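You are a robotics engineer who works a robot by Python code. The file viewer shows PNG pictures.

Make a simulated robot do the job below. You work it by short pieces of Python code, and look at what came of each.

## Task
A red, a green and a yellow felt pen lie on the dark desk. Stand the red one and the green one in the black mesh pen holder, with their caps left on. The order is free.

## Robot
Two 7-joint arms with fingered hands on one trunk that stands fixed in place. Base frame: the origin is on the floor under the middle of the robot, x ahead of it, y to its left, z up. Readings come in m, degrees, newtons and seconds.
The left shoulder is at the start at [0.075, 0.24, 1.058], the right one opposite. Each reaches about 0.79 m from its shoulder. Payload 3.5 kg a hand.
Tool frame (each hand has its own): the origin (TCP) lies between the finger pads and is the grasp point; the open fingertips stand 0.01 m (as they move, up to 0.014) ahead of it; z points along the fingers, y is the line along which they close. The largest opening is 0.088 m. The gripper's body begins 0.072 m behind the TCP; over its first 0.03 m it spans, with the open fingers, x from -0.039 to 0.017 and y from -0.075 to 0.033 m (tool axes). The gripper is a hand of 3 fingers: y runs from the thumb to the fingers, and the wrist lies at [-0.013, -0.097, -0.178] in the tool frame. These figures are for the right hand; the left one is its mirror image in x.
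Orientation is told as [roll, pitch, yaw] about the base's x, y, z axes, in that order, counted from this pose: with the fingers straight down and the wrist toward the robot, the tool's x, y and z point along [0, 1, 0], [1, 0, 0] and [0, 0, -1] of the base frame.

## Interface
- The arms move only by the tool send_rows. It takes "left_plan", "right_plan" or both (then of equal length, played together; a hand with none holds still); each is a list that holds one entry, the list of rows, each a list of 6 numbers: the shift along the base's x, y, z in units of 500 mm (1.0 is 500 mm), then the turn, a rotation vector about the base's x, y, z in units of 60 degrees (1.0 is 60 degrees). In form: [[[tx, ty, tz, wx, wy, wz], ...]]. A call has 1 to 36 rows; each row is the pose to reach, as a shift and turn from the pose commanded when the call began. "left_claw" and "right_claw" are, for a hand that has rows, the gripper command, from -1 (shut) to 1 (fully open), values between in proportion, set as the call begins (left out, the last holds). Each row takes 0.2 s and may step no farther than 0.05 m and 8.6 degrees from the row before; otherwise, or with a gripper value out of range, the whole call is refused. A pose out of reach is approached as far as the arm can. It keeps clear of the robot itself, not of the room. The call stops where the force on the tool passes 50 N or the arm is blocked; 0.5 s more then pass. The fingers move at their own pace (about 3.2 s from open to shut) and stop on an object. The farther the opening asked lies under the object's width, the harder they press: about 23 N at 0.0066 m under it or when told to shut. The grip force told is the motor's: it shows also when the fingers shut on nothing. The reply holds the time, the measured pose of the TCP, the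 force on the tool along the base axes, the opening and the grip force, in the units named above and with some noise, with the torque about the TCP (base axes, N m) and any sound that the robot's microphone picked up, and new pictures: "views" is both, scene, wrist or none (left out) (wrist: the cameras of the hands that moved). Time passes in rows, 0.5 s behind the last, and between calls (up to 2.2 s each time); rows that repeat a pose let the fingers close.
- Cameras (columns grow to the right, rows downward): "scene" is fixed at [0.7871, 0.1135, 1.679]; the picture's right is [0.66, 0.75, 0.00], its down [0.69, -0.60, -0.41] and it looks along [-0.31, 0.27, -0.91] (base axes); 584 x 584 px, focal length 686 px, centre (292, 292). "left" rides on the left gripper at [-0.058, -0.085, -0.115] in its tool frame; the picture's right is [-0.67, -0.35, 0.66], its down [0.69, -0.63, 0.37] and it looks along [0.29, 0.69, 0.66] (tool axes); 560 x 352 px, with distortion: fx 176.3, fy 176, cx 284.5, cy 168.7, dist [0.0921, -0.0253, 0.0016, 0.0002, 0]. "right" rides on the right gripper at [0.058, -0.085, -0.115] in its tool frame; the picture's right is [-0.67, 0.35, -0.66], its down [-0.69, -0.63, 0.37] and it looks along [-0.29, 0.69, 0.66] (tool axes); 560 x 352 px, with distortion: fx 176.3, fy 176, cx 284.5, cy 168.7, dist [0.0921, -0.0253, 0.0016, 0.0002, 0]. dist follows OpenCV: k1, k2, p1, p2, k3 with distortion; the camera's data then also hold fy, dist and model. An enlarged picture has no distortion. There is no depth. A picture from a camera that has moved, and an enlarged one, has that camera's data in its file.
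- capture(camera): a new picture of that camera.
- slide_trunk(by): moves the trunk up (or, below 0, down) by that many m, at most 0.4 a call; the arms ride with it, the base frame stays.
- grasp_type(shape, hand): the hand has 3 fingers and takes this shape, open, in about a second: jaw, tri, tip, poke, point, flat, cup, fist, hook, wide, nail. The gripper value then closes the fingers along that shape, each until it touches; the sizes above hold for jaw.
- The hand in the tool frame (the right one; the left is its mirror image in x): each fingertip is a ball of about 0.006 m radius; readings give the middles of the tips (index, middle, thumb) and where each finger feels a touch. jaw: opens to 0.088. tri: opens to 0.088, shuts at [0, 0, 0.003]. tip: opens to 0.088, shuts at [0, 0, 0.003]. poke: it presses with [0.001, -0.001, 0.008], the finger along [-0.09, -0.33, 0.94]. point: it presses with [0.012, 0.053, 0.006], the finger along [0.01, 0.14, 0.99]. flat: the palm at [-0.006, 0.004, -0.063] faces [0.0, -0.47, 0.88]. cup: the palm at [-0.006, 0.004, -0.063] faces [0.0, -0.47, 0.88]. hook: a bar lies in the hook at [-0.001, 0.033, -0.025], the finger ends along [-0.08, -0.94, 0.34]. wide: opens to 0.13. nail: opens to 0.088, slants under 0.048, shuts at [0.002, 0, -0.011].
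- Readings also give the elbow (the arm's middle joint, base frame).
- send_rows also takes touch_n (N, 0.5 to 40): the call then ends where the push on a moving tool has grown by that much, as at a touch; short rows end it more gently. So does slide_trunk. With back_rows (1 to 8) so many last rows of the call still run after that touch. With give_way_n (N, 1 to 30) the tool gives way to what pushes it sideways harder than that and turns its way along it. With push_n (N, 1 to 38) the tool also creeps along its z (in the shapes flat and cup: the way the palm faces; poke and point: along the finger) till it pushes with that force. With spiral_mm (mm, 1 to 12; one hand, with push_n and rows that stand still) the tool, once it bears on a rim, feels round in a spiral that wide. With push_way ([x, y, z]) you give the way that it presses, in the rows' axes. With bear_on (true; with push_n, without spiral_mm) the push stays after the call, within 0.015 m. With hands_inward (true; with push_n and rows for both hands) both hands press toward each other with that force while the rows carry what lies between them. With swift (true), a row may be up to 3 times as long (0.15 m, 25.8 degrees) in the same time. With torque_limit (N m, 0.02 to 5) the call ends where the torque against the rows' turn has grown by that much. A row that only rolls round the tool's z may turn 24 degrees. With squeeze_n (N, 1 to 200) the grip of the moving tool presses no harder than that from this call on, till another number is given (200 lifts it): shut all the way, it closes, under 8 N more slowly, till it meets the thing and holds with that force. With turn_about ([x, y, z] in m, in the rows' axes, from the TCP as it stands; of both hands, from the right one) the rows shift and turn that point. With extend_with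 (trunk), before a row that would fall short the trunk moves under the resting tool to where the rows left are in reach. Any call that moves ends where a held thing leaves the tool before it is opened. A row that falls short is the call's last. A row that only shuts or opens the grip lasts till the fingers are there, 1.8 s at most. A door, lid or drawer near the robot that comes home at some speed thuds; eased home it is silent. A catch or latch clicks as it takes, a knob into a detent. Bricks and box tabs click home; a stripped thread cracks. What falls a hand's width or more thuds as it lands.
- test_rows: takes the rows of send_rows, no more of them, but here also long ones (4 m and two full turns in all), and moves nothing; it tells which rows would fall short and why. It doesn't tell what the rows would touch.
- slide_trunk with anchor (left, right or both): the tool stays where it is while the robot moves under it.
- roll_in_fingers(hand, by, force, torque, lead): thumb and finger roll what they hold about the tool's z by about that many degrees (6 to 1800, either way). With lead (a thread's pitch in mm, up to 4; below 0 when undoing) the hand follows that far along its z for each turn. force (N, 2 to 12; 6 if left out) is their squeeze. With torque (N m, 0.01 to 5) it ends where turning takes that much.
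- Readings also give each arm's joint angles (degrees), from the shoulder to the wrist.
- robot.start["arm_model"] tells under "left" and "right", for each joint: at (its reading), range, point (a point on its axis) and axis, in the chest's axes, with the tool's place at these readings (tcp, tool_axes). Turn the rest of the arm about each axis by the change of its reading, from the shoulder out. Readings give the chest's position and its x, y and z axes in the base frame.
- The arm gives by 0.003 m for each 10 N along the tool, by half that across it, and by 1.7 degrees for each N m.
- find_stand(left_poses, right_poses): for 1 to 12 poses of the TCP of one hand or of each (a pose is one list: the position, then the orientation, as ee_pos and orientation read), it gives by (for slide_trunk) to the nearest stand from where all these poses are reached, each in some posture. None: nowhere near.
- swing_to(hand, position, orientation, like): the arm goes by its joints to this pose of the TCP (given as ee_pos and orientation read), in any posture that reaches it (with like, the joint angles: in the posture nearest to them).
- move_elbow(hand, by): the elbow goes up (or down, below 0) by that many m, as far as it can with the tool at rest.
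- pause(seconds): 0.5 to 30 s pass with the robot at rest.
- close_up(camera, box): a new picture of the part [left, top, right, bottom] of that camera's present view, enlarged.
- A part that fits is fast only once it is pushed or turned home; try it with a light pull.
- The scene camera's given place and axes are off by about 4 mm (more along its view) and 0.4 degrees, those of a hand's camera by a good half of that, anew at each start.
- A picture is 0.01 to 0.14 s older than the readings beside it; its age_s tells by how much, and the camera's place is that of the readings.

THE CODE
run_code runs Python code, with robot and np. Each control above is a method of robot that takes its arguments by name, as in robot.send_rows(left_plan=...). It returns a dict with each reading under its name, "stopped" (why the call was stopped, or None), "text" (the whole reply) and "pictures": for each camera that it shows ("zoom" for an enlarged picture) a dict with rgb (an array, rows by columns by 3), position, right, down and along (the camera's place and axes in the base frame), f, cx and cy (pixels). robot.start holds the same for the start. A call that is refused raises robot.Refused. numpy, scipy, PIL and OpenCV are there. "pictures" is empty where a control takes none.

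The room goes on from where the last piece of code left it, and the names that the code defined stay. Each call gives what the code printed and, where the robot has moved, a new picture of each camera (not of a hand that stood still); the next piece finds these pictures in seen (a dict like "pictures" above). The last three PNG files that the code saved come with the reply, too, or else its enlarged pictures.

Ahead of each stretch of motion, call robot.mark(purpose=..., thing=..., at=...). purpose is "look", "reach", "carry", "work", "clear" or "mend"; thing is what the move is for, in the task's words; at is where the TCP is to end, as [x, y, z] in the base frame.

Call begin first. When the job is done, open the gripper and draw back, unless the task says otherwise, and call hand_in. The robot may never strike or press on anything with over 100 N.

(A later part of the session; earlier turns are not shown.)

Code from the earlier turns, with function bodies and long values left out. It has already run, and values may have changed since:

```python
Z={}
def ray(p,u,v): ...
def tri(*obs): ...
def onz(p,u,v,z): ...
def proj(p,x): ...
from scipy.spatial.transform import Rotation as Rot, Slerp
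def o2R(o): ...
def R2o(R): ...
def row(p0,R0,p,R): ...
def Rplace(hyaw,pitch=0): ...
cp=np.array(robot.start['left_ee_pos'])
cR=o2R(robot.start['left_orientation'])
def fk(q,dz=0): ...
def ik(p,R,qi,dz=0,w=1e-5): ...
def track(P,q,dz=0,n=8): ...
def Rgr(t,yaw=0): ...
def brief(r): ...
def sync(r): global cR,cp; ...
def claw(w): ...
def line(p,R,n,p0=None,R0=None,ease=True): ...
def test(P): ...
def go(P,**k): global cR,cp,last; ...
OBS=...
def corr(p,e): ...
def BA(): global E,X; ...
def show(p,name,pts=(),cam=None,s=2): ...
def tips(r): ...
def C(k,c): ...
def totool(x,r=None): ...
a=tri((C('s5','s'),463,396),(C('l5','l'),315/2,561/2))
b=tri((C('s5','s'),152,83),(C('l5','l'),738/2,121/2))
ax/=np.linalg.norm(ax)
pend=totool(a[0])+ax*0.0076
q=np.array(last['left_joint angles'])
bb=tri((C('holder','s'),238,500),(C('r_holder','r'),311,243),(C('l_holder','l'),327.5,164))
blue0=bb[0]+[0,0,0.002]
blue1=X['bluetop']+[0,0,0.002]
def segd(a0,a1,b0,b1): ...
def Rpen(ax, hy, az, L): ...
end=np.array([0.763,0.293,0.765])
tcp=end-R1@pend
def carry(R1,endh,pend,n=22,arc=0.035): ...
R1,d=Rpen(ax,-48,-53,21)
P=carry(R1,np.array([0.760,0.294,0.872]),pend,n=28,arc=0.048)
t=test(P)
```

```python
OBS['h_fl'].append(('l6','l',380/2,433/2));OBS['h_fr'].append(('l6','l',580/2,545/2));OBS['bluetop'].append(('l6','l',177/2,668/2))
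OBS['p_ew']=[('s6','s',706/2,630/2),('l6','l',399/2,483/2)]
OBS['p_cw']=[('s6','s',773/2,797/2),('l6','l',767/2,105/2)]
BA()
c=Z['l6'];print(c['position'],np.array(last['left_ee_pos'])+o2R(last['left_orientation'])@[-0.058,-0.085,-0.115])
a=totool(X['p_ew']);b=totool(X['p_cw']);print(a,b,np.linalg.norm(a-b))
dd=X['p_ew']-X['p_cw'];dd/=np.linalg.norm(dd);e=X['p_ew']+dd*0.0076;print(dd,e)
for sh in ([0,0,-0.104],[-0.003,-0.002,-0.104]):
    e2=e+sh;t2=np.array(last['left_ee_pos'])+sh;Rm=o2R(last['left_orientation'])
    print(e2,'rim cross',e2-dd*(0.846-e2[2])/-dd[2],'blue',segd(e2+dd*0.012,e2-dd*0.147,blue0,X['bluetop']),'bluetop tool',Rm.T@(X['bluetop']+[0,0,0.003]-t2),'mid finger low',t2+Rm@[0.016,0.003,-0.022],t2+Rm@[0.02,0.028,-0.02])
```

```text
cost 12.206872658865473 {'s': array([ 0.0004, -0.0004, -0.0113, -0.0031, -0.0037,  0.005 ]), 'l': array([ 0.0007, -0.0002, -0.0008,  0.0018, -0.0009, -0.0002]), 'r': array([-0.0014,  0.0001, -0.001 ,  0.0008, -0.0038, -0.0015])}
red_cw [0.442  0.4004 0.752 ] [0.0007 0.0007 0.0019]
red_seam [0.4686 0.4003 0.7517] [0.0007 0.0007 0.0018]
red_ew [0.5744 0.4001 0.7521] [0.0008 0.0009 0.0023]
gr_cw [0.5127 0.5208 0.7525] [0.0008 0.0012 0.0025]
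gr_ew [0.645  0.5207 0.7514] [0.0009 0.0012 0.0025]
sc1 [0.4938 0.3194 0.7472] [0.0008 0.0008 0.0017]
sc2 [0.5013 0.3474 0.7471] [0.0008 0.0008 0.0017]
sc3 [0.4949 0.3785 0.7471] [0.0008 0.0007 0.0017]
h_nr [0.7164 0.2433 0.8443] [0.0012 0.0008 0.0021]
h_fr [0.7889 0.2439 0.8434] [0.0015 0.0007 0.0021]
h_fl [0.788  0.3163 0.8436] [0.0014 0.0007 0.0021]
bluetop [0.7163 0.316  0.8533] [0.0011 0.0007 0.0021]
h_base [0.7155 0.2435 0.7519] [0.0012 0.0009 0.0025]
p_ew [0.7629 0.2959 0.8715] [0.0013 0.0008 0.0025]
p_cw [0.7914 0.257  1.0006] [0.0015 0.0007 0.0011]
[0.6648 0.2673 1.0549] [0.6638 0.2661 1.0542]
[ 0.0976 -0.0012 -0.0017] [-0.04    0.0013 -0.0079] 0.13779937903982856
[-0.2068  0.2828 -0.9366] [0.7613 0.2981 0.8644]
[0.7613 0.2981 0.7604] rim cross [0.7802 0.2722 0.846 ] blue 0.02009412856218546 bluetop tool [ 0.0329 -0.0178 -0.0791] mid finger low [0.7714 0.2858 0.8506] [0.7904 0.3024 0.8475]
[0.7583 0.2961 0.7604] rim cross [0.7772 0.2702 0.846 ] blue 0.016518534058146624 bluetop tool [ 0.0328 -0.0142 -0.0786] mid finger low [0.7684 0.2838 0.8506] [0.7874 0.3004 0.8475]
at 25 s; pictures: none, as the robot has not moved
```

```python
r=go(line(cp+[-0.002,-0.001,-0.103],cR,16,ease=False),touch_n=2.0)
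print(cp)
r=robot.close_up(camera='left',box=[150,140,380,330]);Z['l7']=r['pictures']['zoom']
rim=[X[k] for k in ('h_nr','h_fr','h_fl','bluetop')]
show(Z['l7'],'a.png',rim,'l')
r=robot.close_up(camera='scene',box=[290,370,470,550]);Z['s7']=r['pictures']['zoom']
show(Z['s7'],'b.png',rim,'s',s=1)
r=robot.close_up(camera='right',box=[160,0,280,75]);show(r['pictures']['zoom'],'c.png')
```

```text
{'stopped': None, 'time': 29.4, 'left_ee_pos': [0.784, 0.2634, 0.8582], 'left_orientation': [-67.1, -3.2, 41.6], 'left_wrist_force': [-0.1, -0.1, 0.0], 'left_wrist_torque': [-0.03, 0.01, 0.02], 'left_width': 0.0035, 'left_gripper_force': 5.2, 'left_fingertips': [[-0.0038, 0.0063, -0.0105], [0.0069, -0.0029, -0.0479], [-0.0021, -0.0097, -0.0109]], 'left_joint angles': [68.6, 65.5, -29.1, 93.1, 44.3, -45.9, 127.6], 'left_elbow': [0.3491, 0.4579, 0.8547]}
['left_touch: [[-0.0021, 0.0016, -0.0094], -, [-0.0025, -0.006, -0.0099]]', "left joints allow a turn about the tool's z of: [120.0, -70.0]", 'stops so far: 2']
[0.7857 0.2622 0.8612]
at 29 s; pictures: scene, left, a.png, b.png, c.png
```

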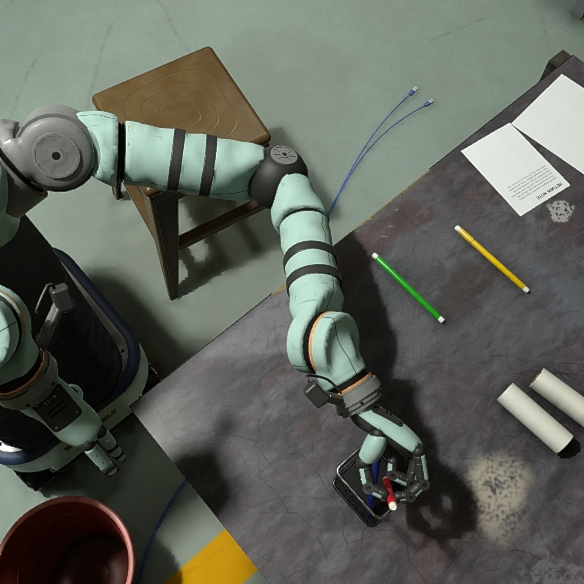

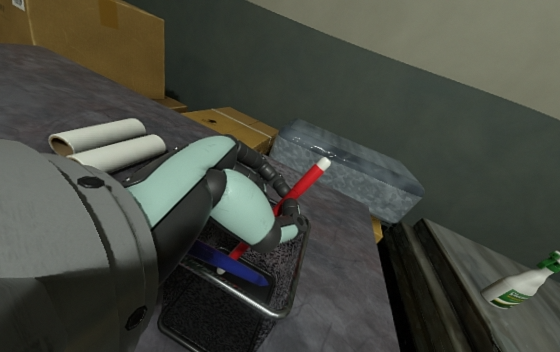

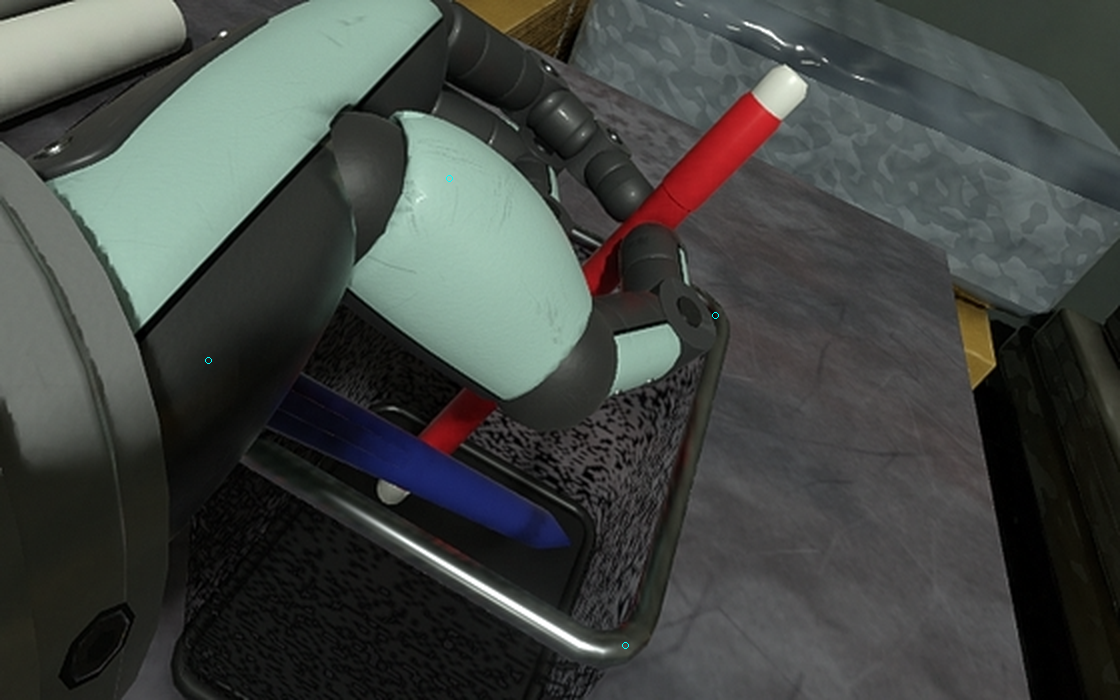

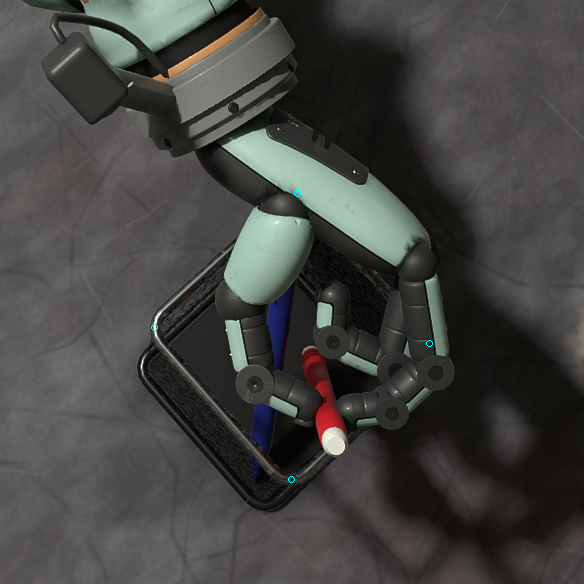

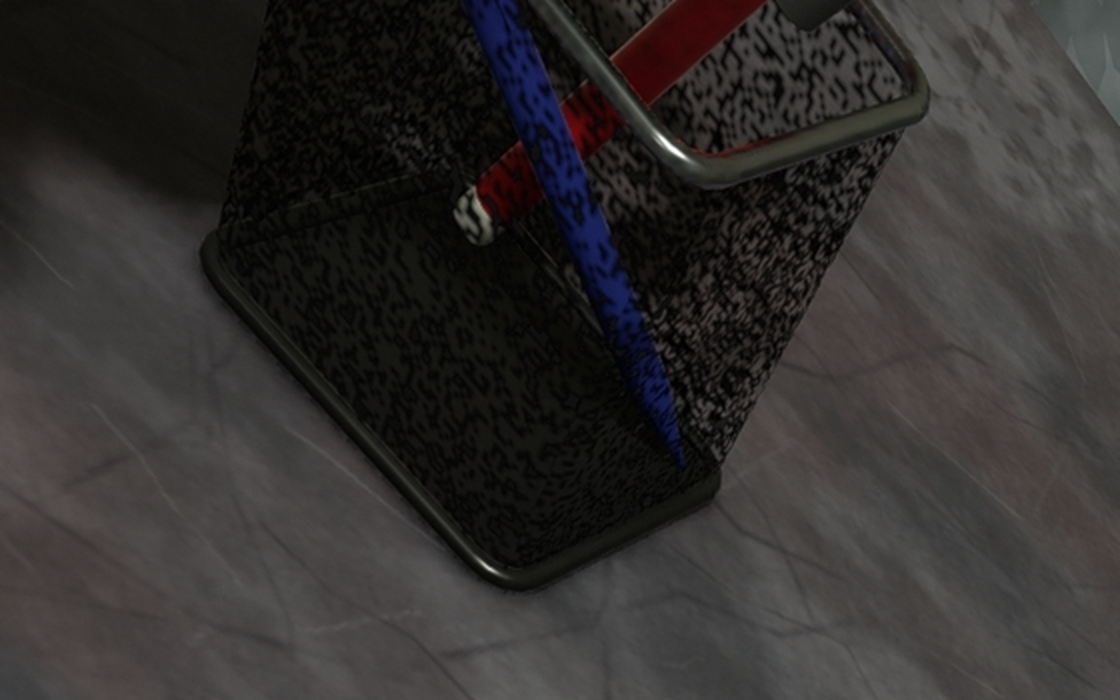

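```python
robot.mark(purpose='clear',thing='red felt pen',at=[0.76,0.29,0.93])
r=go([(cp,cR)]*3,left_claw=claw(0.019))
r=robot.close_up(camera='left',box=[150,140,380,330]);Z['l8']=r['pictures']['zoom']
show(Z['l8'],'a.png',rim,'l')
r=robot.close_up(camera='scene',box=[290,370,470,550]);Z['s8']=r['pictures']['zoom']
show(Z['s8'],'b.png',rim,'s',s=1)
r=robot.close_up(camera='right',box=[160,0,280,75]);Z['r8']=r['pictures']['zoom'];show(r['pictures']['zoom'],'c.png')
```

```text
{'stopped': None, 'time': 30.9, 'left_ee_pos': [0.7839, 0.2635, 0.8583], 'left_orientation': [-67.1, -3.2, 41.6], 'left_wrist_force': [0.3, -0.1, 0.1], 'left_wrist_torque': [0.04, -0.01, 0.05], 'left_width': 0.0185, 'left_gripper_force': 0.1, 'left_fingertips': [[-0.0022, 0.0146, -0.01], [0.0073, -0.0039, -0.0401], [-0.0021, -0.0158, -0.011]], 'left_joint angles': [68.7, 65.5, -29.1, 93.1, 44.3, -45.9, 127.6], 'left_elbow': [0.3491, 0.4579, 0.8547]}
['left_mean force: [0.05, 0.04, 0.12]', "left joints allow a turn about the tool's z of: [120.0, -70.0]", 'stops so far: 2']
at 31 s; pictures: scene, left, a.png, b.png, c.png
```

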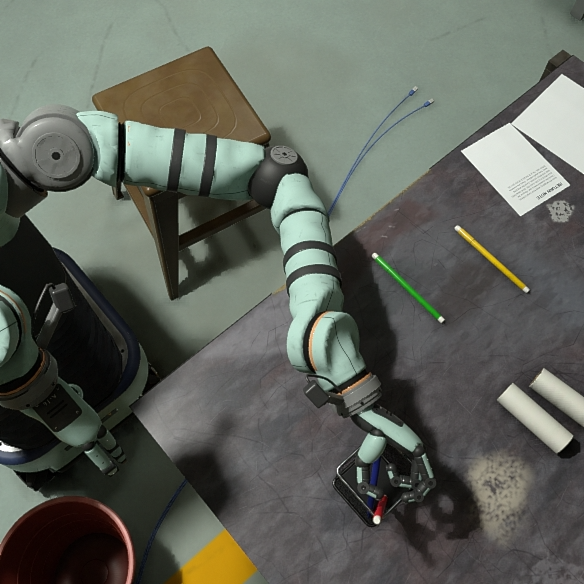

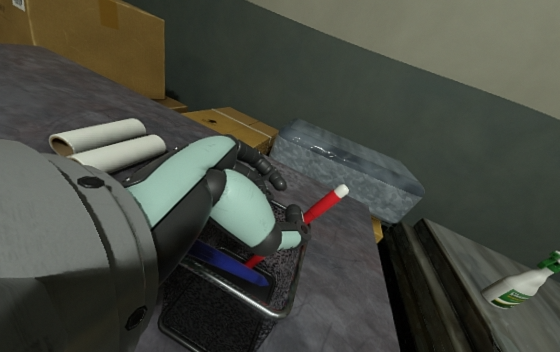

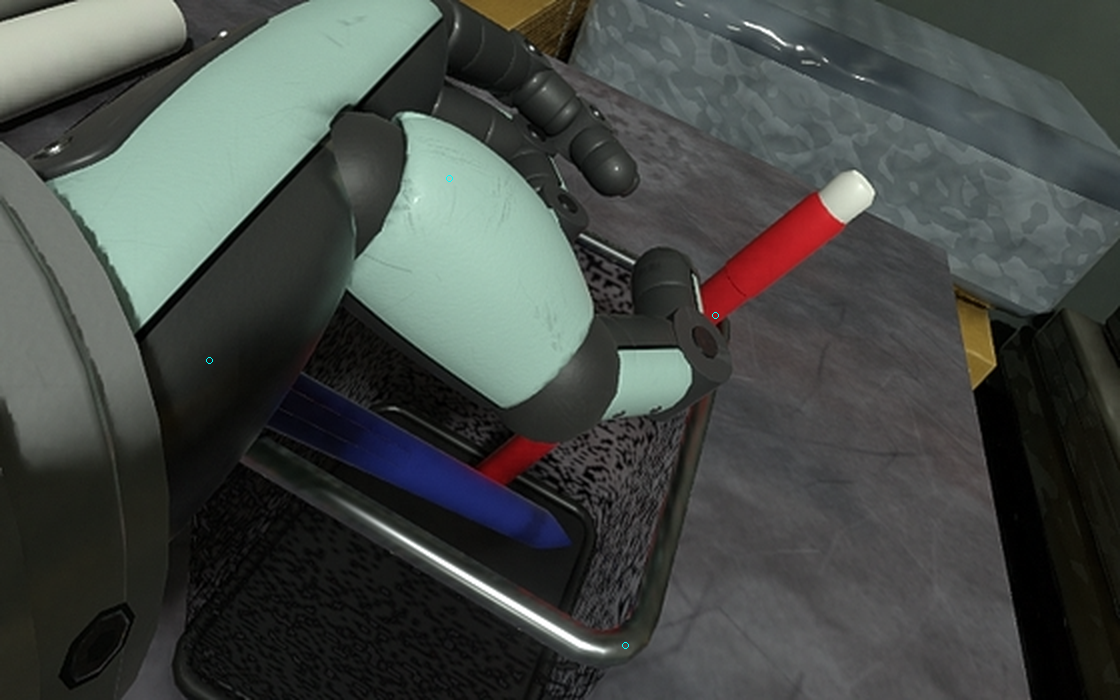

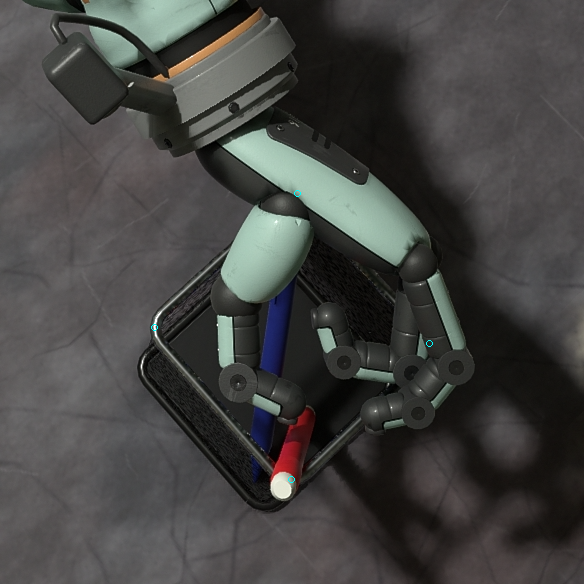

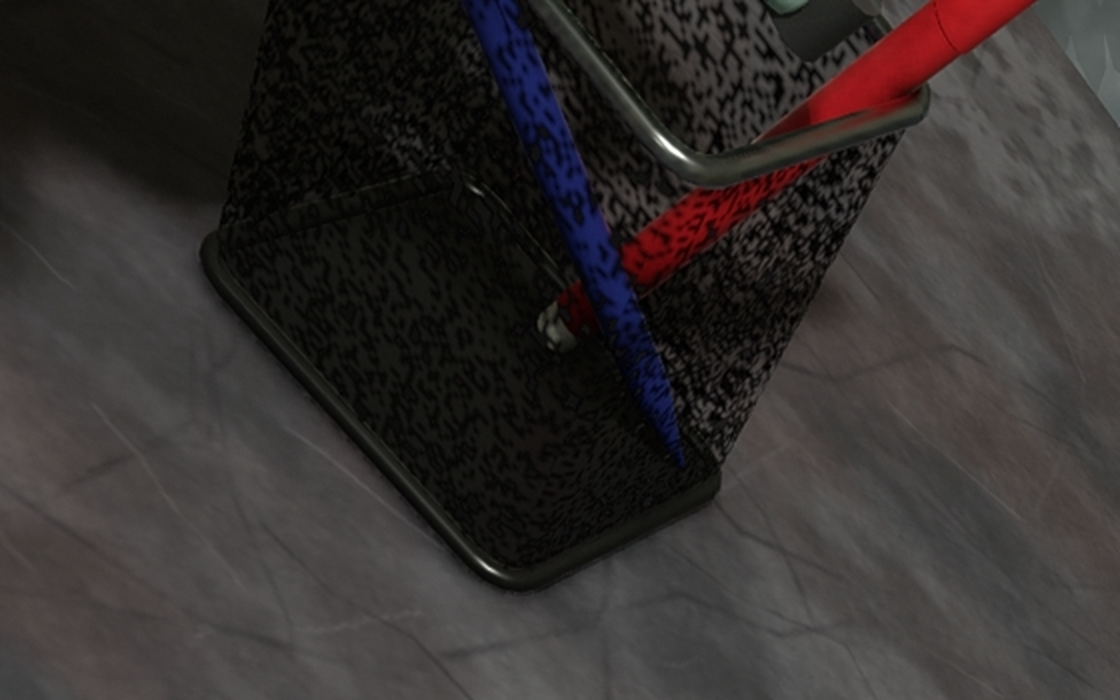

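```python
def bez(ctrl,s):
    c=[np.array(x,float) for x in ctrl]
    while len(c)>1: c=[a+(b-a)*s for a,b in zip(c,c[1:])]
    return c[0]
def back(Rt,goal,n=26):
    sl=Slerp([0,1],Rot.from_matrix([cR,Rt]));P=[]
    ctrl=[cp,cp+[-0.035,0.045,0.14],np.array(goal)+[0.01,-0.08,0.13],goal]
    for s in np.linspace(0,1,n+1)[1:]:
        s=min(1,0.5*s+0.5*(3*s*s-2*s**3));u=float(np.clip((s-0.1)/0.88,0,1))
        P.append((bez(ctrl,s),sl(u).as_matrix()))
    return P
chP=np.array(last['chest position']);chR=np.array(last['chest axes']).T;q=np.array(last['left_joint angles'])
for t in (0,4,8):
    P=back(Rgr(t),[0.5525,0.5195,0.766])
    print(t,test(P+[([0.5525,0.5195,0.74],Rgr(t)),([0.5525,0.5195,0.80],Rgr(t))]))
    _=track(P[1::4]+[([0.5525,0.5195,0.74],Rgr(t)),([0.5525,0.5195,0.80],Rgr(t))],q,n=3)
```

```text
0 left hand would fall short: row 21, 22, 23, 24, 28 (row 21: joint 5 at its end (1 is at the shoulder); short by 0.01 m and 4.0 degrees; another posture of the arm reaches the last pose; with extend_with the robot looks for a place from which the rows are in reach)
left fingertips at the last pose, as now bent (base frame): [[0.549, 0.505, 0.808], [0.558, 0.524, 0.838], [0.549, 0.536, 0.809]]
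[0.78  0.269 0.879] [ 70.  68. -29.  93.  48. -46. 126.] 0.0 elbow [0.35 0.46 0.87] j6 [0.59 0.33 0.93]
[0.753 0.295 0.915] [ 72.  81. -33.  93.  69. -32. 100.] 0.0002 elbow [0.32 0.49 0.92] j6 [0.58 0.38 0.97]
[0.705 0.338 0.927] [ 60.  78.  -9.  84. 123. -51.  31.] 0.0006 elbow [0.3  0.5  0.89] j6 [0.57 0.47 0.99]
[0.645 0.392 0.907] [ 59.  77.  -1.  69. 148. -88.   4.] 0.0001 elbow [0.3  0.5  0.89] j6 [0.56 0.55 1.  ]
[0.592 0.447 0.861] [  63.   78.   -4.   57.  163. -121.  -12.] 0.0001 elbow [0.3 0.5 0.9] j6 [0.56 0.6  0.99]
[0.562 0.492 0.807] [  62.   73.    3.   54.  163. -148.  -18.] 0.0057 elbow [0.31 0.49 0.88] j6 [0.56 0.61 0.97]
[0.552 0.52  0.766] [  63.   74.   -4.   49.  162. -154.  -33.] 0.0046 elbow [0.31 0.49 0.88] j6 [0.57 0.62 0.94]
[0.552 0.52  0.74 ] [  60.   71.    0.   49.  157. -152.  -36.] 0.0 elbow [0.31 0.49 0.87] j6 [0.57 0.62 0.92]
[0.552 0.52  0.8  ] [  64.   78.   -7.   53.  163. -148.  -34.] 0.0099 elbow [0.31 0.5  0.9 ] j6 [0.56 0.61 0.98]
4 every row is in reach
left fingertips at the last pose, as now bent (base frame): [[0.549, 0.505, 0.808], [0.556, 0.524, 0.838], [0.549, 0.536, 0.809]]
[0.78  0.269 0.879] [ 70.  68. -29.  93.  48. -46. 126.] 0.0 elbow [0.35 0.46 0.87] j6 [0.59 0.33 0.93]
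[0.753 0.295 0.915] [ 72.  81. -33.  94.  68. -33. 100.] 0.0002 elbow [0.32 0.49 0.92] j6 [0.58 0.38 0.97]
[0.705 0.338 0.927] [ 59.  79. -10.  85. 121. -49.  31.] 0.0006 elbow [0.3 0.5 0.9] j6 [0.56 0.47 0.99]
[0.645 0.392 0.907] [ 57.  77.   1.  71. 146. -85.   2.] 0.0001 elbow [0.29 0.5  0.89] j6 [0.55 0.55 1.  ]
[0.592 0.447 0.861] [  59.   79.   -1.   60.  160. -116.  -16.] 0.0001 elbow [0.29 0.5  0.9 ] j6 [0.55 0.6  0.99]
[0.562 0.492 0.807] [  59.   77.   -2.   56.  163. -138.  -29.] 0.0001 elbow [0.3  0.5  0.89] j6 [0.55 0.61 0.97]
[0.552 0.52  0.766] [  58.   75.   -1.   54.  158. -145.  -41.] 0.0 elbow [0.3  0.5  0.88] j6 [0.55 0.62 0.94]
[0.552 0.52  0.74 ] [  55.   72.    2.   54.  153. -143.  -44.] 0.0 elbow [0.3  0.5  0.86] j6 [0.55 0.62 0.92]
[0.552 0.52  0.8  ] [  61.   78.   -4.   54.  163. -147.  -36.] 0.0021 elbow [0.3 0.5 0.9] j6 [0.55 0.62 0.98]
8 every row is in reach
left fingertips at the last pose, as now bent (base frame): [[0.548, 0.505, 0.807], [0.553, 0.524, 0.838], [0.548, 0.536, 0.808]]
[0.78  0.269 0.879] [ 70.  68. -29.  93.  48. -46. 126.] 0.0 elbow [0.35 0.46 0.87] j6 [0.59 0.33 0.93]
[0.753 0.295 0.915] [ 72.  81. -33.  94.  67. -33. 101.] 0.0002 elbow [0.32 0.49 0.92] j6 [0.58 0.38 0.97]
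[0.705 0.338 0.927] [ 59.  80. -10.  86. 120. -46.  31.] 0.0006 elbow [0.29 0.5  0.9 ] j6 [0.56 0.47 0.99]
[0.645 0.392 0.907] [ 55.  78.   2.  74. 145. -82.  -0.] 0.0002 elbow [0.29 0.51 0.89] j6 [0.55 0.54 1.  ]
[0.592 0.447 0.861] [  55.   79.    2.   64.  158. -112.  -19.] 0.0001 elbow [0.28 0.51 0.89] j6 [0.54 0.59 0.99]
[0.562 0.492 0.807] [  54.   79.    1.   60.  160. -130.  -36.] 0.0001 elbow [0.28 0.51 0.89] j6 [0.54 0.61 0.97]
[0.552 0.52  0.766] [  53.   77.    2.   58.  155. -137.  -48.] 0.0 elbow [0.28 0.51 0.88] j6 [0.54 0.62 0.94]
[0.552 0.52  0.74 ] [  50.   74.    4.   58.  151. -135.  -51.] 0.0 elbow [0.28 0.5  0.86] j6 [0.54 0.62 0.92]
[0.552 0.52  0.8  ] [  57.   80.   -2.   57.  160. -139.  -44.] 0.0001 elbow [0.29 0.51 0.9 ] j6 [0.54 0.62 0.98]
at 31 s; pictures: scene
```

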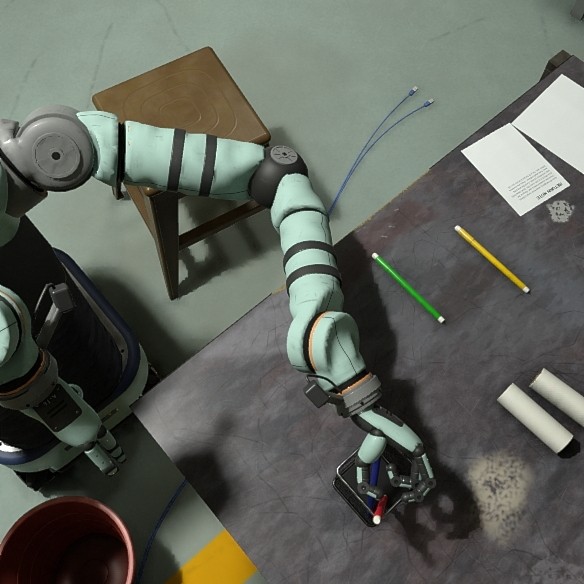

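```python
Rg2=Rgr(7)
robot.mark(purpose='reach',thing='green felt pen',at=[0.5545,0.5195,0.746])
P=back(Rg2,[0.5545,0.5195,0.768],n=28)
t=test(P);print(t)
if t.startswith('every'):
    r=go(P)
    print(tips(last))
    r=robot.close_up(camera='left',box=[240,150,400,255]);Z['l9']=r['pictures']['zoom']
    show(Z['l9'],'a.png',[X['gr_cw'],X['gr_cw']+[0.0266,0,0]]+tips(last),'l')
    r=robot.close_up(camera='scene',box=[320,415,440,535]);Z['s9']=r['pictures']['zoom'];show(Z['s9'],'b.png',rim,'s',s=1)
```

```text
every row is in reach
left fingertips at the last pose, as now bent (base frame): [[0.55, 0.505, 0.775], [0.556, 0.524, 0.806], [0.55, 0.536, 0.776]]
{'stopped': None, 'time': 37.0, 'left_ee_pos': [0.5523, 0.5204, 0.7643], 'left_orientation': [7.0, -0.2, -90.2], 'left_wrist_force': [-0.3, -0.2, 0.7], 'left_wrist_torque': [0.0, -0.04, 0.0], 'left_width': 0.0188, 'left_gripper_force': 0.0, 'left_fingertips': [[-0.0022, 0.0146, -0.01], [0.0071, -0.0027, -0.0402], [-0.0021, -0.0158, -0.011]], 'left_joint angles': [53.4, 75.9, 3.0, 57.8, 156.2, -140.1, -44.0], 'left_elbow': [0.2837, 0.5056, 0.8778]}
["left joints allow a turn about the tool's z of: [10.0, -190.0]", 'stops so far: 2']
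[array([0.5488, 0.5058, 0.774 ]), array([0.5545, 0.5232, 0.8051]), array([0.5489, 0.5362, 0.7749])]
at 37 s; pictures: scene, left, a.png, b.png
```

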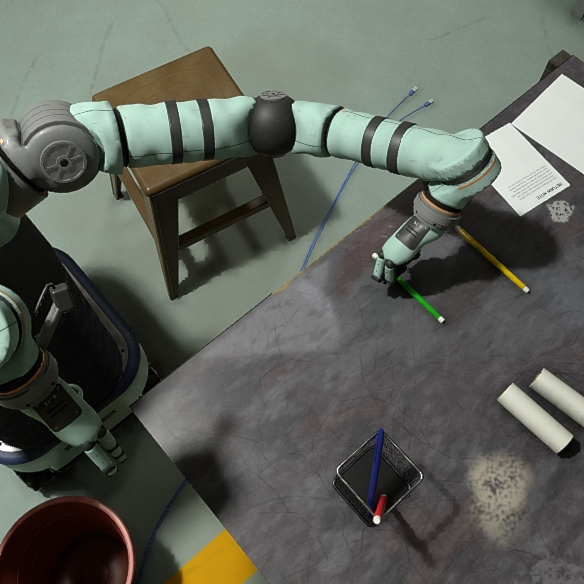

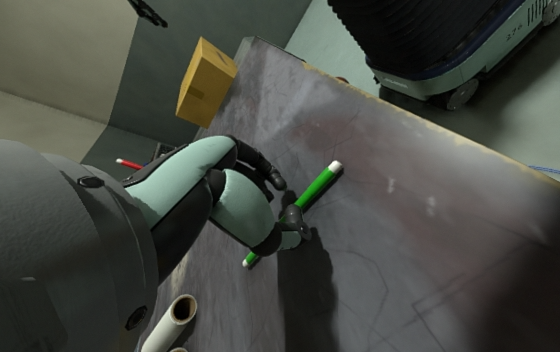

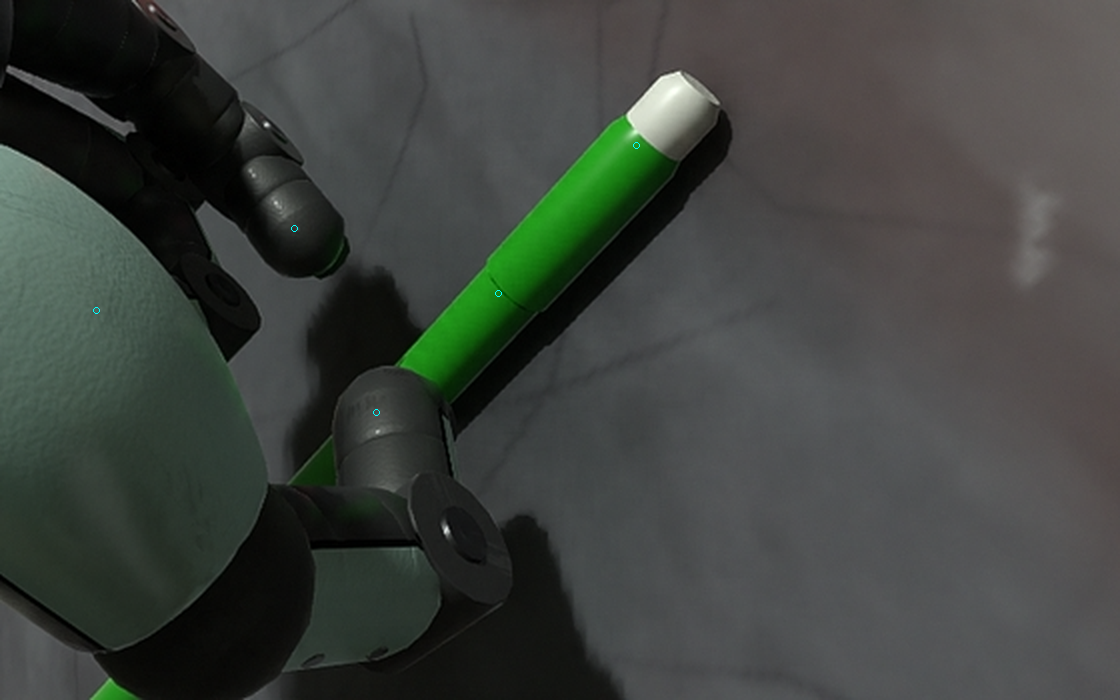

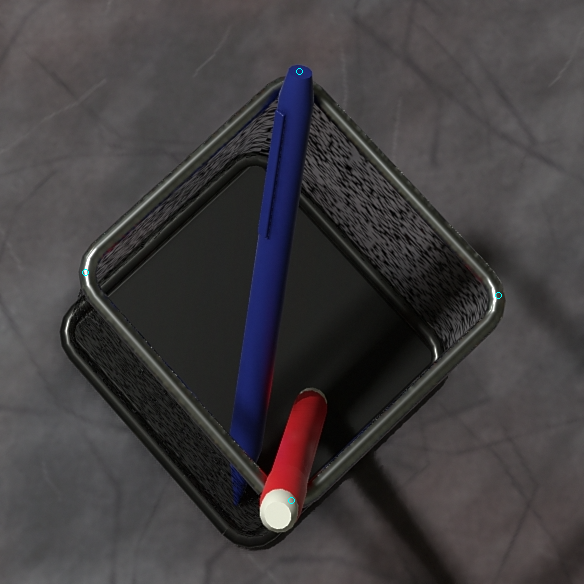

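```python
seam=onz(C('l9','l'),509/2,288/2,0.754);print(seam,onz(C('l9','l'),652/2,138/2,0.754))
tp=tips(last);mid=(tp[0]+tp[2])/2
dxy=np.array([seam[0]+0.0115-mid[0],seam[1]-mid[1],0]);print(dxy)
assert np.linalg.norm(dxy)<0.005
P=line(cp+dxy+[0,0,-0.008],cR,3,ease=False);P+=line(cp+dxy+[0,0,-0.025],cR,7,p0=P[-1][0],ease=False)
r=go(P,touch_n=2.5);print(tips(last))
if r['stopped'] and tips(last)[0][2]<0.759:
    r=go([(cp,cR)]*8,left_claw=-1,squeeze_n=5,push_n=3);print(tips(last))
r=robot.close_up(camera='left',box=[240,150,400,255]);show(r['pictures']['zoom'],'a.png',tips(last),'l')
```

```text
[0.5368 0.5225 0.754 ] [0.5102 0.5227 0.754 ]
[-0.0006  0.0014  0.    ]
{'stopped': "stopped in row 10 (left hand): the force on the tool changed by as much as was asked; the commanded pose now lies on the row's line, as far along as the tool got", 'time': 39.5, 'left_ee_pos': [0.5541, 0.5213, 0.7456], 'left_orientation': [7.0, -0.2, -90.2], 'left_wrist_force': [-0.6, 0.2, 0.7], 'left_wrist_torque': [-0.03, -0.02, -0.02], 'left_width': 0.0189, 'left_gripper_force': 0.1, 'left_fingertips': [[-0.0017, 0.0148, -0.0109], [0.0071, -0.0027, -0.0402], [-0.0021, -0.0158, -0.011]], 'left_joint angles': [51.8, 73.9, 4.4, 57.5, 153.0, -138.8, -46.5], 'left_elbow': [0.2853, 0.5019, 0.8639]}
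['left_touch: [[-0.0049, 0.0123, -0.0047], -, -]', "left joints allow a turn about the tool's z of: [10.0, -190.0]", 'stops so far: 2', "stopped in row 10 (left hand): the force on the tool changed by as much as was asked; the commanded pose now lies on the row's line, as far along as the tool got"]
[array([0.551 , 0.5065, 0.7563]), array([0.5563, 0.5241, 0.7864]), array([0.5507, 0.5371, 0.7562])]
{'stopped': None, 'time': 42.6, 'left_ee_pos': [0.554, 0.5215, 0.7451], 'left_orientation': [7.0, -0.2, -90.2], 'left_wrist_force': [-0.7, 0.0, 3.7], 'left_wrist_torque': [-0.02, 0.04, 0.02], 'left_width': 0.0047, 'left_gripper_force': 5.0, 'left_fingertips': [[-0.0024, 0.0061, -0.0113], [0.0068, -0.0015, -0.047], [-0.0017, -0.0105, -0.0124]], 'left_joint angles': [51.9, 73.8, 4.3, 57.3, 152.9, -138.8, -46.7], 'left_elbow': [0.2853, 0.5019, 0.8639]}
['left_mean force: [-0.14, -0.54, 3.04]', 'left_touch: [[-0.0033, 0.0023, -0.0079], -, [-0.0021, -0.0057, -0.0101]]', "left joints allow a turn about the tool's z of: [10.0, -190.0]", 'stops so far: 2']
[array([0.5502, 0.5155, 0.756 ]), array([0.555 , 0.5232, 0.7926]), array([0.5508, 0.5321, 0.7572])]
at 43 s; pictures: scene, left, a.png
```

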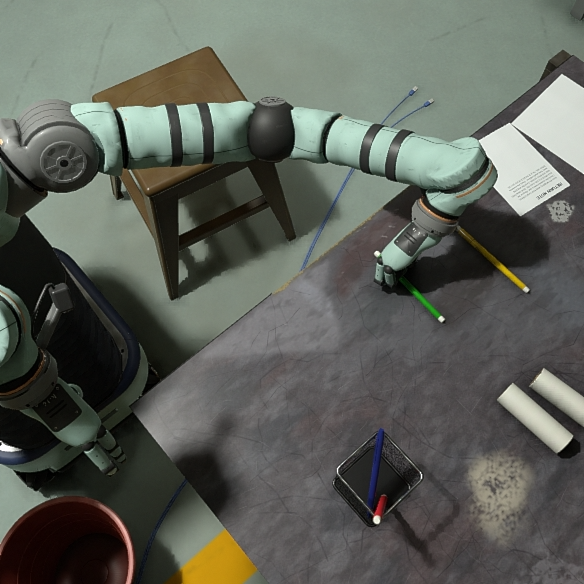

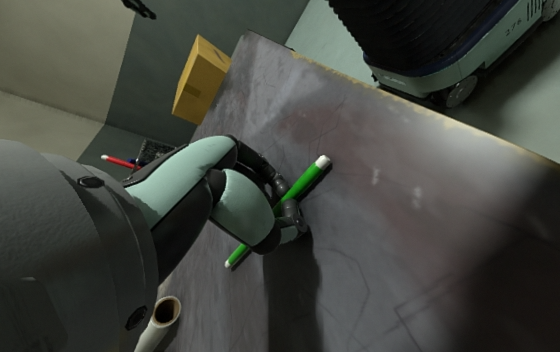

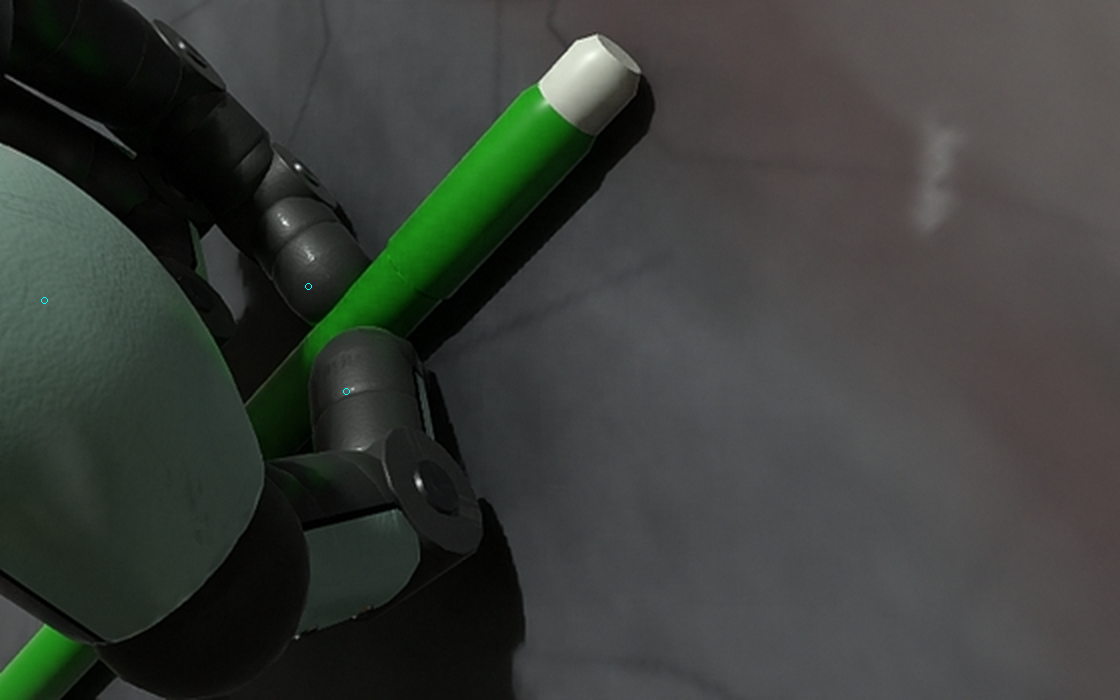

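```python
robot.mark(purpose='carry',thing='green felt pen',at=[0.735,0.248,0.86])
r=go(line(cp+[0,0,0.048],cR,6,ease=False))
r=robot.close_up(camera='left',box=[180,140,380,300]);Z['l10']=r['pictures']['zoom']
show(Z['l10'],'a.png',tips(last),'l')
r=robot.close_up(camera='scene',box=[350,220,470,340]);Z['s10']=r['pictures']['zoom']
show(Z['s10'],'b.png',tips(last),'s',s=1)
rt=tri((C('s9','s'),279,516),(C('l8','l'),864/2,181/2));rb=tri((C('s9','s'),314,400),(C('r8','r'),549/2,335/2));print(rt,rb,np.linalg.norm(rt[0]-rb[0]))
```

```text
{'stopped': None, 'time': 44.2, 'left_ee_pos': [0.5538, 0.5218, 0.7928], 'left_orientation': [7.0, -0.2, -90.2], 'left_wrist_force': [0.4, 0.2, -0.3], 'left_wrist_torque': [-0.01, -0.02, 0.02], 'left_width': 0.004, 'left_gripper_force': 5.4, 'left_fingertips': [[-0.0024, 0.0061, -0.0113], [0.0068, -0.0015, -0.047], [-0.0017, -0.0105, -0.0124]], 'left_joint angles': [57.1, 79.3, -1.1, 56.7, 161.1, -141.8, -41.7], 'left_elbow': [0.2844, 0.5051, 0.8951]}
['left_touch: [[-0.003, 0.0021, -0.0096], -, [-0.0028, -0.0061, -0.0106]]', "left joints allow a turn about the tool's z of: [0.0, -220.0]", 'stops so far: 2']
(array([0.7897, 0.2322, 0.8917]), [0.0003, 0.0003]) (array([0.7742, 0.281 , 0.7508]), [0.0003, 0.0003]) 0.1499676770352036
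at 44 s; pictures: scene, left, a.png, b.png
```

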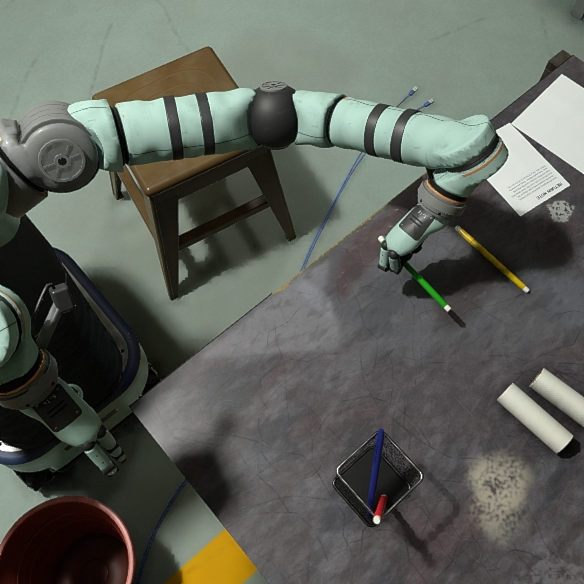

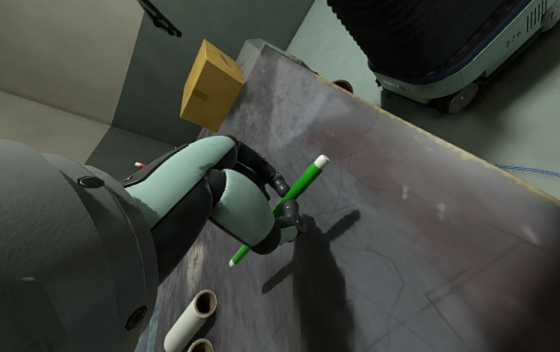

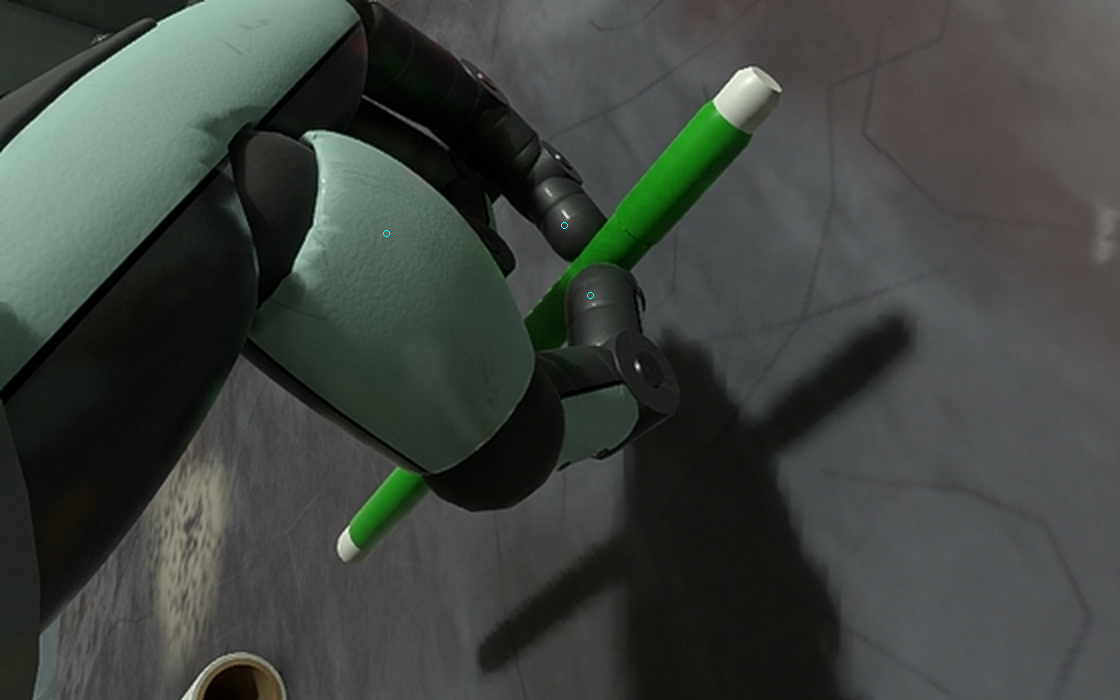

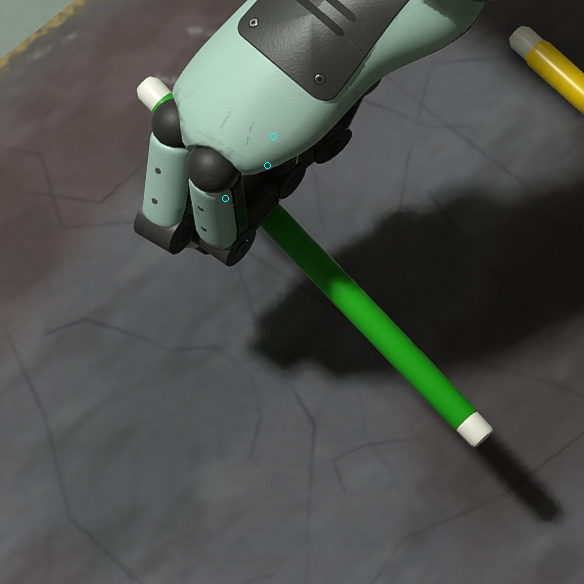

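```python
a=tri((C('s10','s'),466,421),(C('l10','l'),355/2,540/2));print(a,totool(a[0]))
b=tri((C('s10','s'),162,102),(C('l10','l'),733/2,118/2));print(b,totool(b[0]),np.linalg.norm(a[0]-b[0]))
ax=totool(a[0])-totool(b[0]);ax/=np.linalg.norm(ax);print(ax)
pend=totool(a[0])+ax*0.0076;print(pend)
HM={'idx':([(-0.003,0.015,-0.01),(-0.004,0.028,-0.014),(-0.007,0.042,-0.03),(-0.01,0.025,-0.062)],0.008),
'mid':([(0.007,-0.003,-0.047),(0.009,0.003,-0.025),(0.011,0.028,-0.022),(0.012,0.027,-0.062)],0.009),
'thumb':([(-0.002,-0.012,-0.011),(-0.004,-0.034,-0.016),(-0.007,-0.036,-0.044),(-0.008,-0.02,-0.075)],0.01),
'palm':([(0.012,0.025,-0.065),(0.012,-0.04,-0.10)],0.012),
'disc':([np.array([0.013,-0.049,-0.114])+0.038*(np.cos(t)*np.array([1,0,0])+np.sin(t)*np.array([0,0.8,-0.6])) for t in np.linspace(-2,2,9)],0.003)}
cor=[X['h_nr'],X['h_fr'],X['h_fl'],X['h_nr']+X['h_fl']-X['h_fr']]
OB={'red':([rb[0],rt[0]],0.0045),'blue':([blue0,X['bluetop']],0.005),'rim':(cor+cor[:1],0.0025)}
def clear(p,R):
    out={}
    for on,(op,orad) in OB.items():
        best=(9,'')
        for hn,(hp,hr) in HM.items():
            hp=[p+R@np.array(x) for x in hp]
            m=min(segd(h0,h1,o0,o1) for h0,h1 in zip(hp,hp[1:]) for o0,o1 in zip(op,op[1:]))-hr-orad
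            best=min(best,(round(float(m),4),hn))
        out[on]=best
    return out
print('red placing was',clear(np.array([0.784,0.2634,0.8582]),o2R([-67.1,-3.2,41.6])))
for hy,az,L,end in [(-60,-72,17,[0.728,0.281,0.76]),(-50,-65,17,[0.727,0.280,0.76]),(-45,-75,17,[0.727,0.281,0.76]),(-55,-85,17,[0.729,0.282,0.76])]:
    R2,d=Rpen(ax,hy,az,L);end=np.array(end);tcp=end-R2@pend
    print(hy,az,'tcp',tcp,'rim cross',end-d*(0.846-end[2])/-d[2],'blue',min(segd(end+d*0.01+[0,0,z],end-d*0.147+[0,0,z],blue0,X['bluetop']) for z in np.linspace(0,0.11,12)),clear(tcp,R2))
```

```text
(array([0.6461, 0.5215, 0.7962]), [0.001, 0.001]) [0.092  0.     0.0079]
(array([0.513 , 0.5259, 0.8003]), [0.0003, 0.0003]) [-0.0396 -0.004  -0.0124] 0.13326691554868864
[0.9879 0.03   0.152 ]
[0.0995 0.0002 0.009 ]
red placing was {'red': (0.0113, 'thumb'), 'blue': (0.0093, 'palm'), 'rim': (0.0032, 'mid')}
-60 -72 tcp [0.7425 0.2496 0.8538] rim cross [0.7361 0.256  0.846 ] blue 0.01359899868708205 {'red': (0.026, 'idx'), 'blue': (0.0035, 'palm'), 'rim': (0.0045, 'thumb')}
-50 -65 tcp [0.7454 0.2509 0.8538] rim cross [0.7381 0.2562 0.846 ] blue 0.015344745422221414 {'red': (0.0282, 'idx'), 'blue': (0.0022, 'palm'), 'rim': (0.0041, 'thumb')}
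-45 -75 tcp [0.7409 0.2507 0.8542] rim cross [0.7338 0.2556 0.846 ] blue 0.014217067444931316 {'red': (0.034, 'idx'), 'blue': (0.0028, 'palm'), 'rim': (0.0025, 'thumb')}
-55 -85 tcp [0.7374 0.2497 0.8542] rim cross [0.7313 0.2558 0.846 ] blue 0.011620522627442299 {'red': (0.0331, 'idx'), 'blue': (0.0017, 'palm'), 'rim': (0.0024, 'thumb')}
at 44 s; pictures: none, as the robot has not moved
```

```python
R2,d=Rpen(ax,-58,-66,20);end=np.array([0.728,0.282,0.762]);tcp=end-R2@pend;print(tcp,clear(tcp,R2))
robot.mark(purpose='carry',thing='green felt pen',at=[float(v) for v in tcp.round(3)])
P=carry(R2,np.array([0.728,0.282,0.872]),pend,n=28,arc=0.05)
t=test(P+[(tcp,R2)]);print(t)
_=track(P[1::4]+[(tcp,R2)],np.array(last['left_joint angles']),n=3)
if t.startswith('every'):
    r=go(P)
    pe=np.array(last['left_ee_pos'])+o2R(last['left_orientation'])@pend;print(pe,cp)
    r=robot.close_up(camera='left',box=[150,140,380,330]);Z['l11']=r['pictures']['zoom']
    show(Z['l11'],'a.png',[pe]+rim,'l')
    r=robot.close_up(camera='scene',box=[270,370,450,550]);Z['s11']=r['pictures']['zoom']
    show(Z['s11'],'b.png',[pe]+rim,'s',s=2)
```

```text
[0.7474 0.2474 0.8537] {'red': (0.0215, 'idx'), 'blue': (0.008, 'palm'), 'rim': (0.0046, 'thumb')}
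every row is in reach
left fingertips at the last pose, as now bent (base frame): [[0.747, 0.258, 0.861], [0.721, 0.284, 0.87], [0.732, 0.249, 0.861]]
[0.557 0.506 0.804] [  58.   79.   -2.   57.  161. -139.  -38.] 0.0 elbow [0.29 0.51 0.9 ] j6 [0.55 0.61 0.98]
[0.57  0.456 0.841] [  57.   80.   -1.   65.  161. -126.  -25.] 0.0 elbow [0.29 0.51 0.9 ] j6 [0.55 0.58 1.  ]
[0.595 0.395 0.89 ] [  58.   80.    0.   74.  154. -105.   -8.] 0.0001 elbow [0.29 0.51 0.9 ] j6 [0.55 0.54 1.02]
[0.633 0.337 0.933] [ 61.  80.  -3.  82. 141. -82.  12.] 0.0001 elbow [0.3  0.5  0.91] j6 [0.55 0.49 1.04]
[0.676 0.292 0.96 ] [ 67.  80. -12.  90. 122. -61.  39.] 0.0001 elbow [0.31 0.5  0.92] j6 [0.55 0.43 1.05]
[0.714 0.265 0.968] [ 74.  79. -21.  94.  97. -53.  75.] 0.0001 elbow [0.33 0.49 0.92] j6 [0.56 0.38 1.04]
[0.74  0.251 0.965] [ 79.  74. -25.  95.  80. -57. 104.] 0.0001 elbow [0.35 0.47 0.92] j6 [0.57 0.34 1.04]
[0.747 0.247 0.854] [ 65.  68. -25.  98.  61. -49. 112.] 0.0001 elbow [0.33 0.47 0.86] j6 [0.58 0.33 0.93]
{'stopped': None, 'time': 50.2, 'left_ee_pos': [0.7467, 0.2473, 0.9649], 'left_orientation': [-61.7, -1.1, 33.1], 'left_wrist_force': [0.2, -1.0, -0.2], 'left_wrist_torque': [0.04, -0.03, 0.01], 'left_width': 0.0031, 'left_gripper_force': 4.9, 'left_fingertips': [[-0.0028, 0.0051, -0.0095], [0.0076, -0.0017, -0.048], [-0.0032, -0.0108, -0.0119]], 'left_joint angles': [81.8, 74.7, -29.3, 96.2, 76.4, -59.0, 114.2], 'left_elbow': [0.3487, 0.4708, 0.9266]}
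['left_touch: [[-0.0026, 0.0022, -0.0082], -, [-0.0031, -0.0059, -0.0099]]', "left joints allow a turn about the tool's z of: [30.0, -90.0]", 'stops so far: 2']
[0.7269 0.2813 0.873 ] [0.7474 0.2474 0.9637]
at 50 s; pictures: scene, left, a.png, b.png
```

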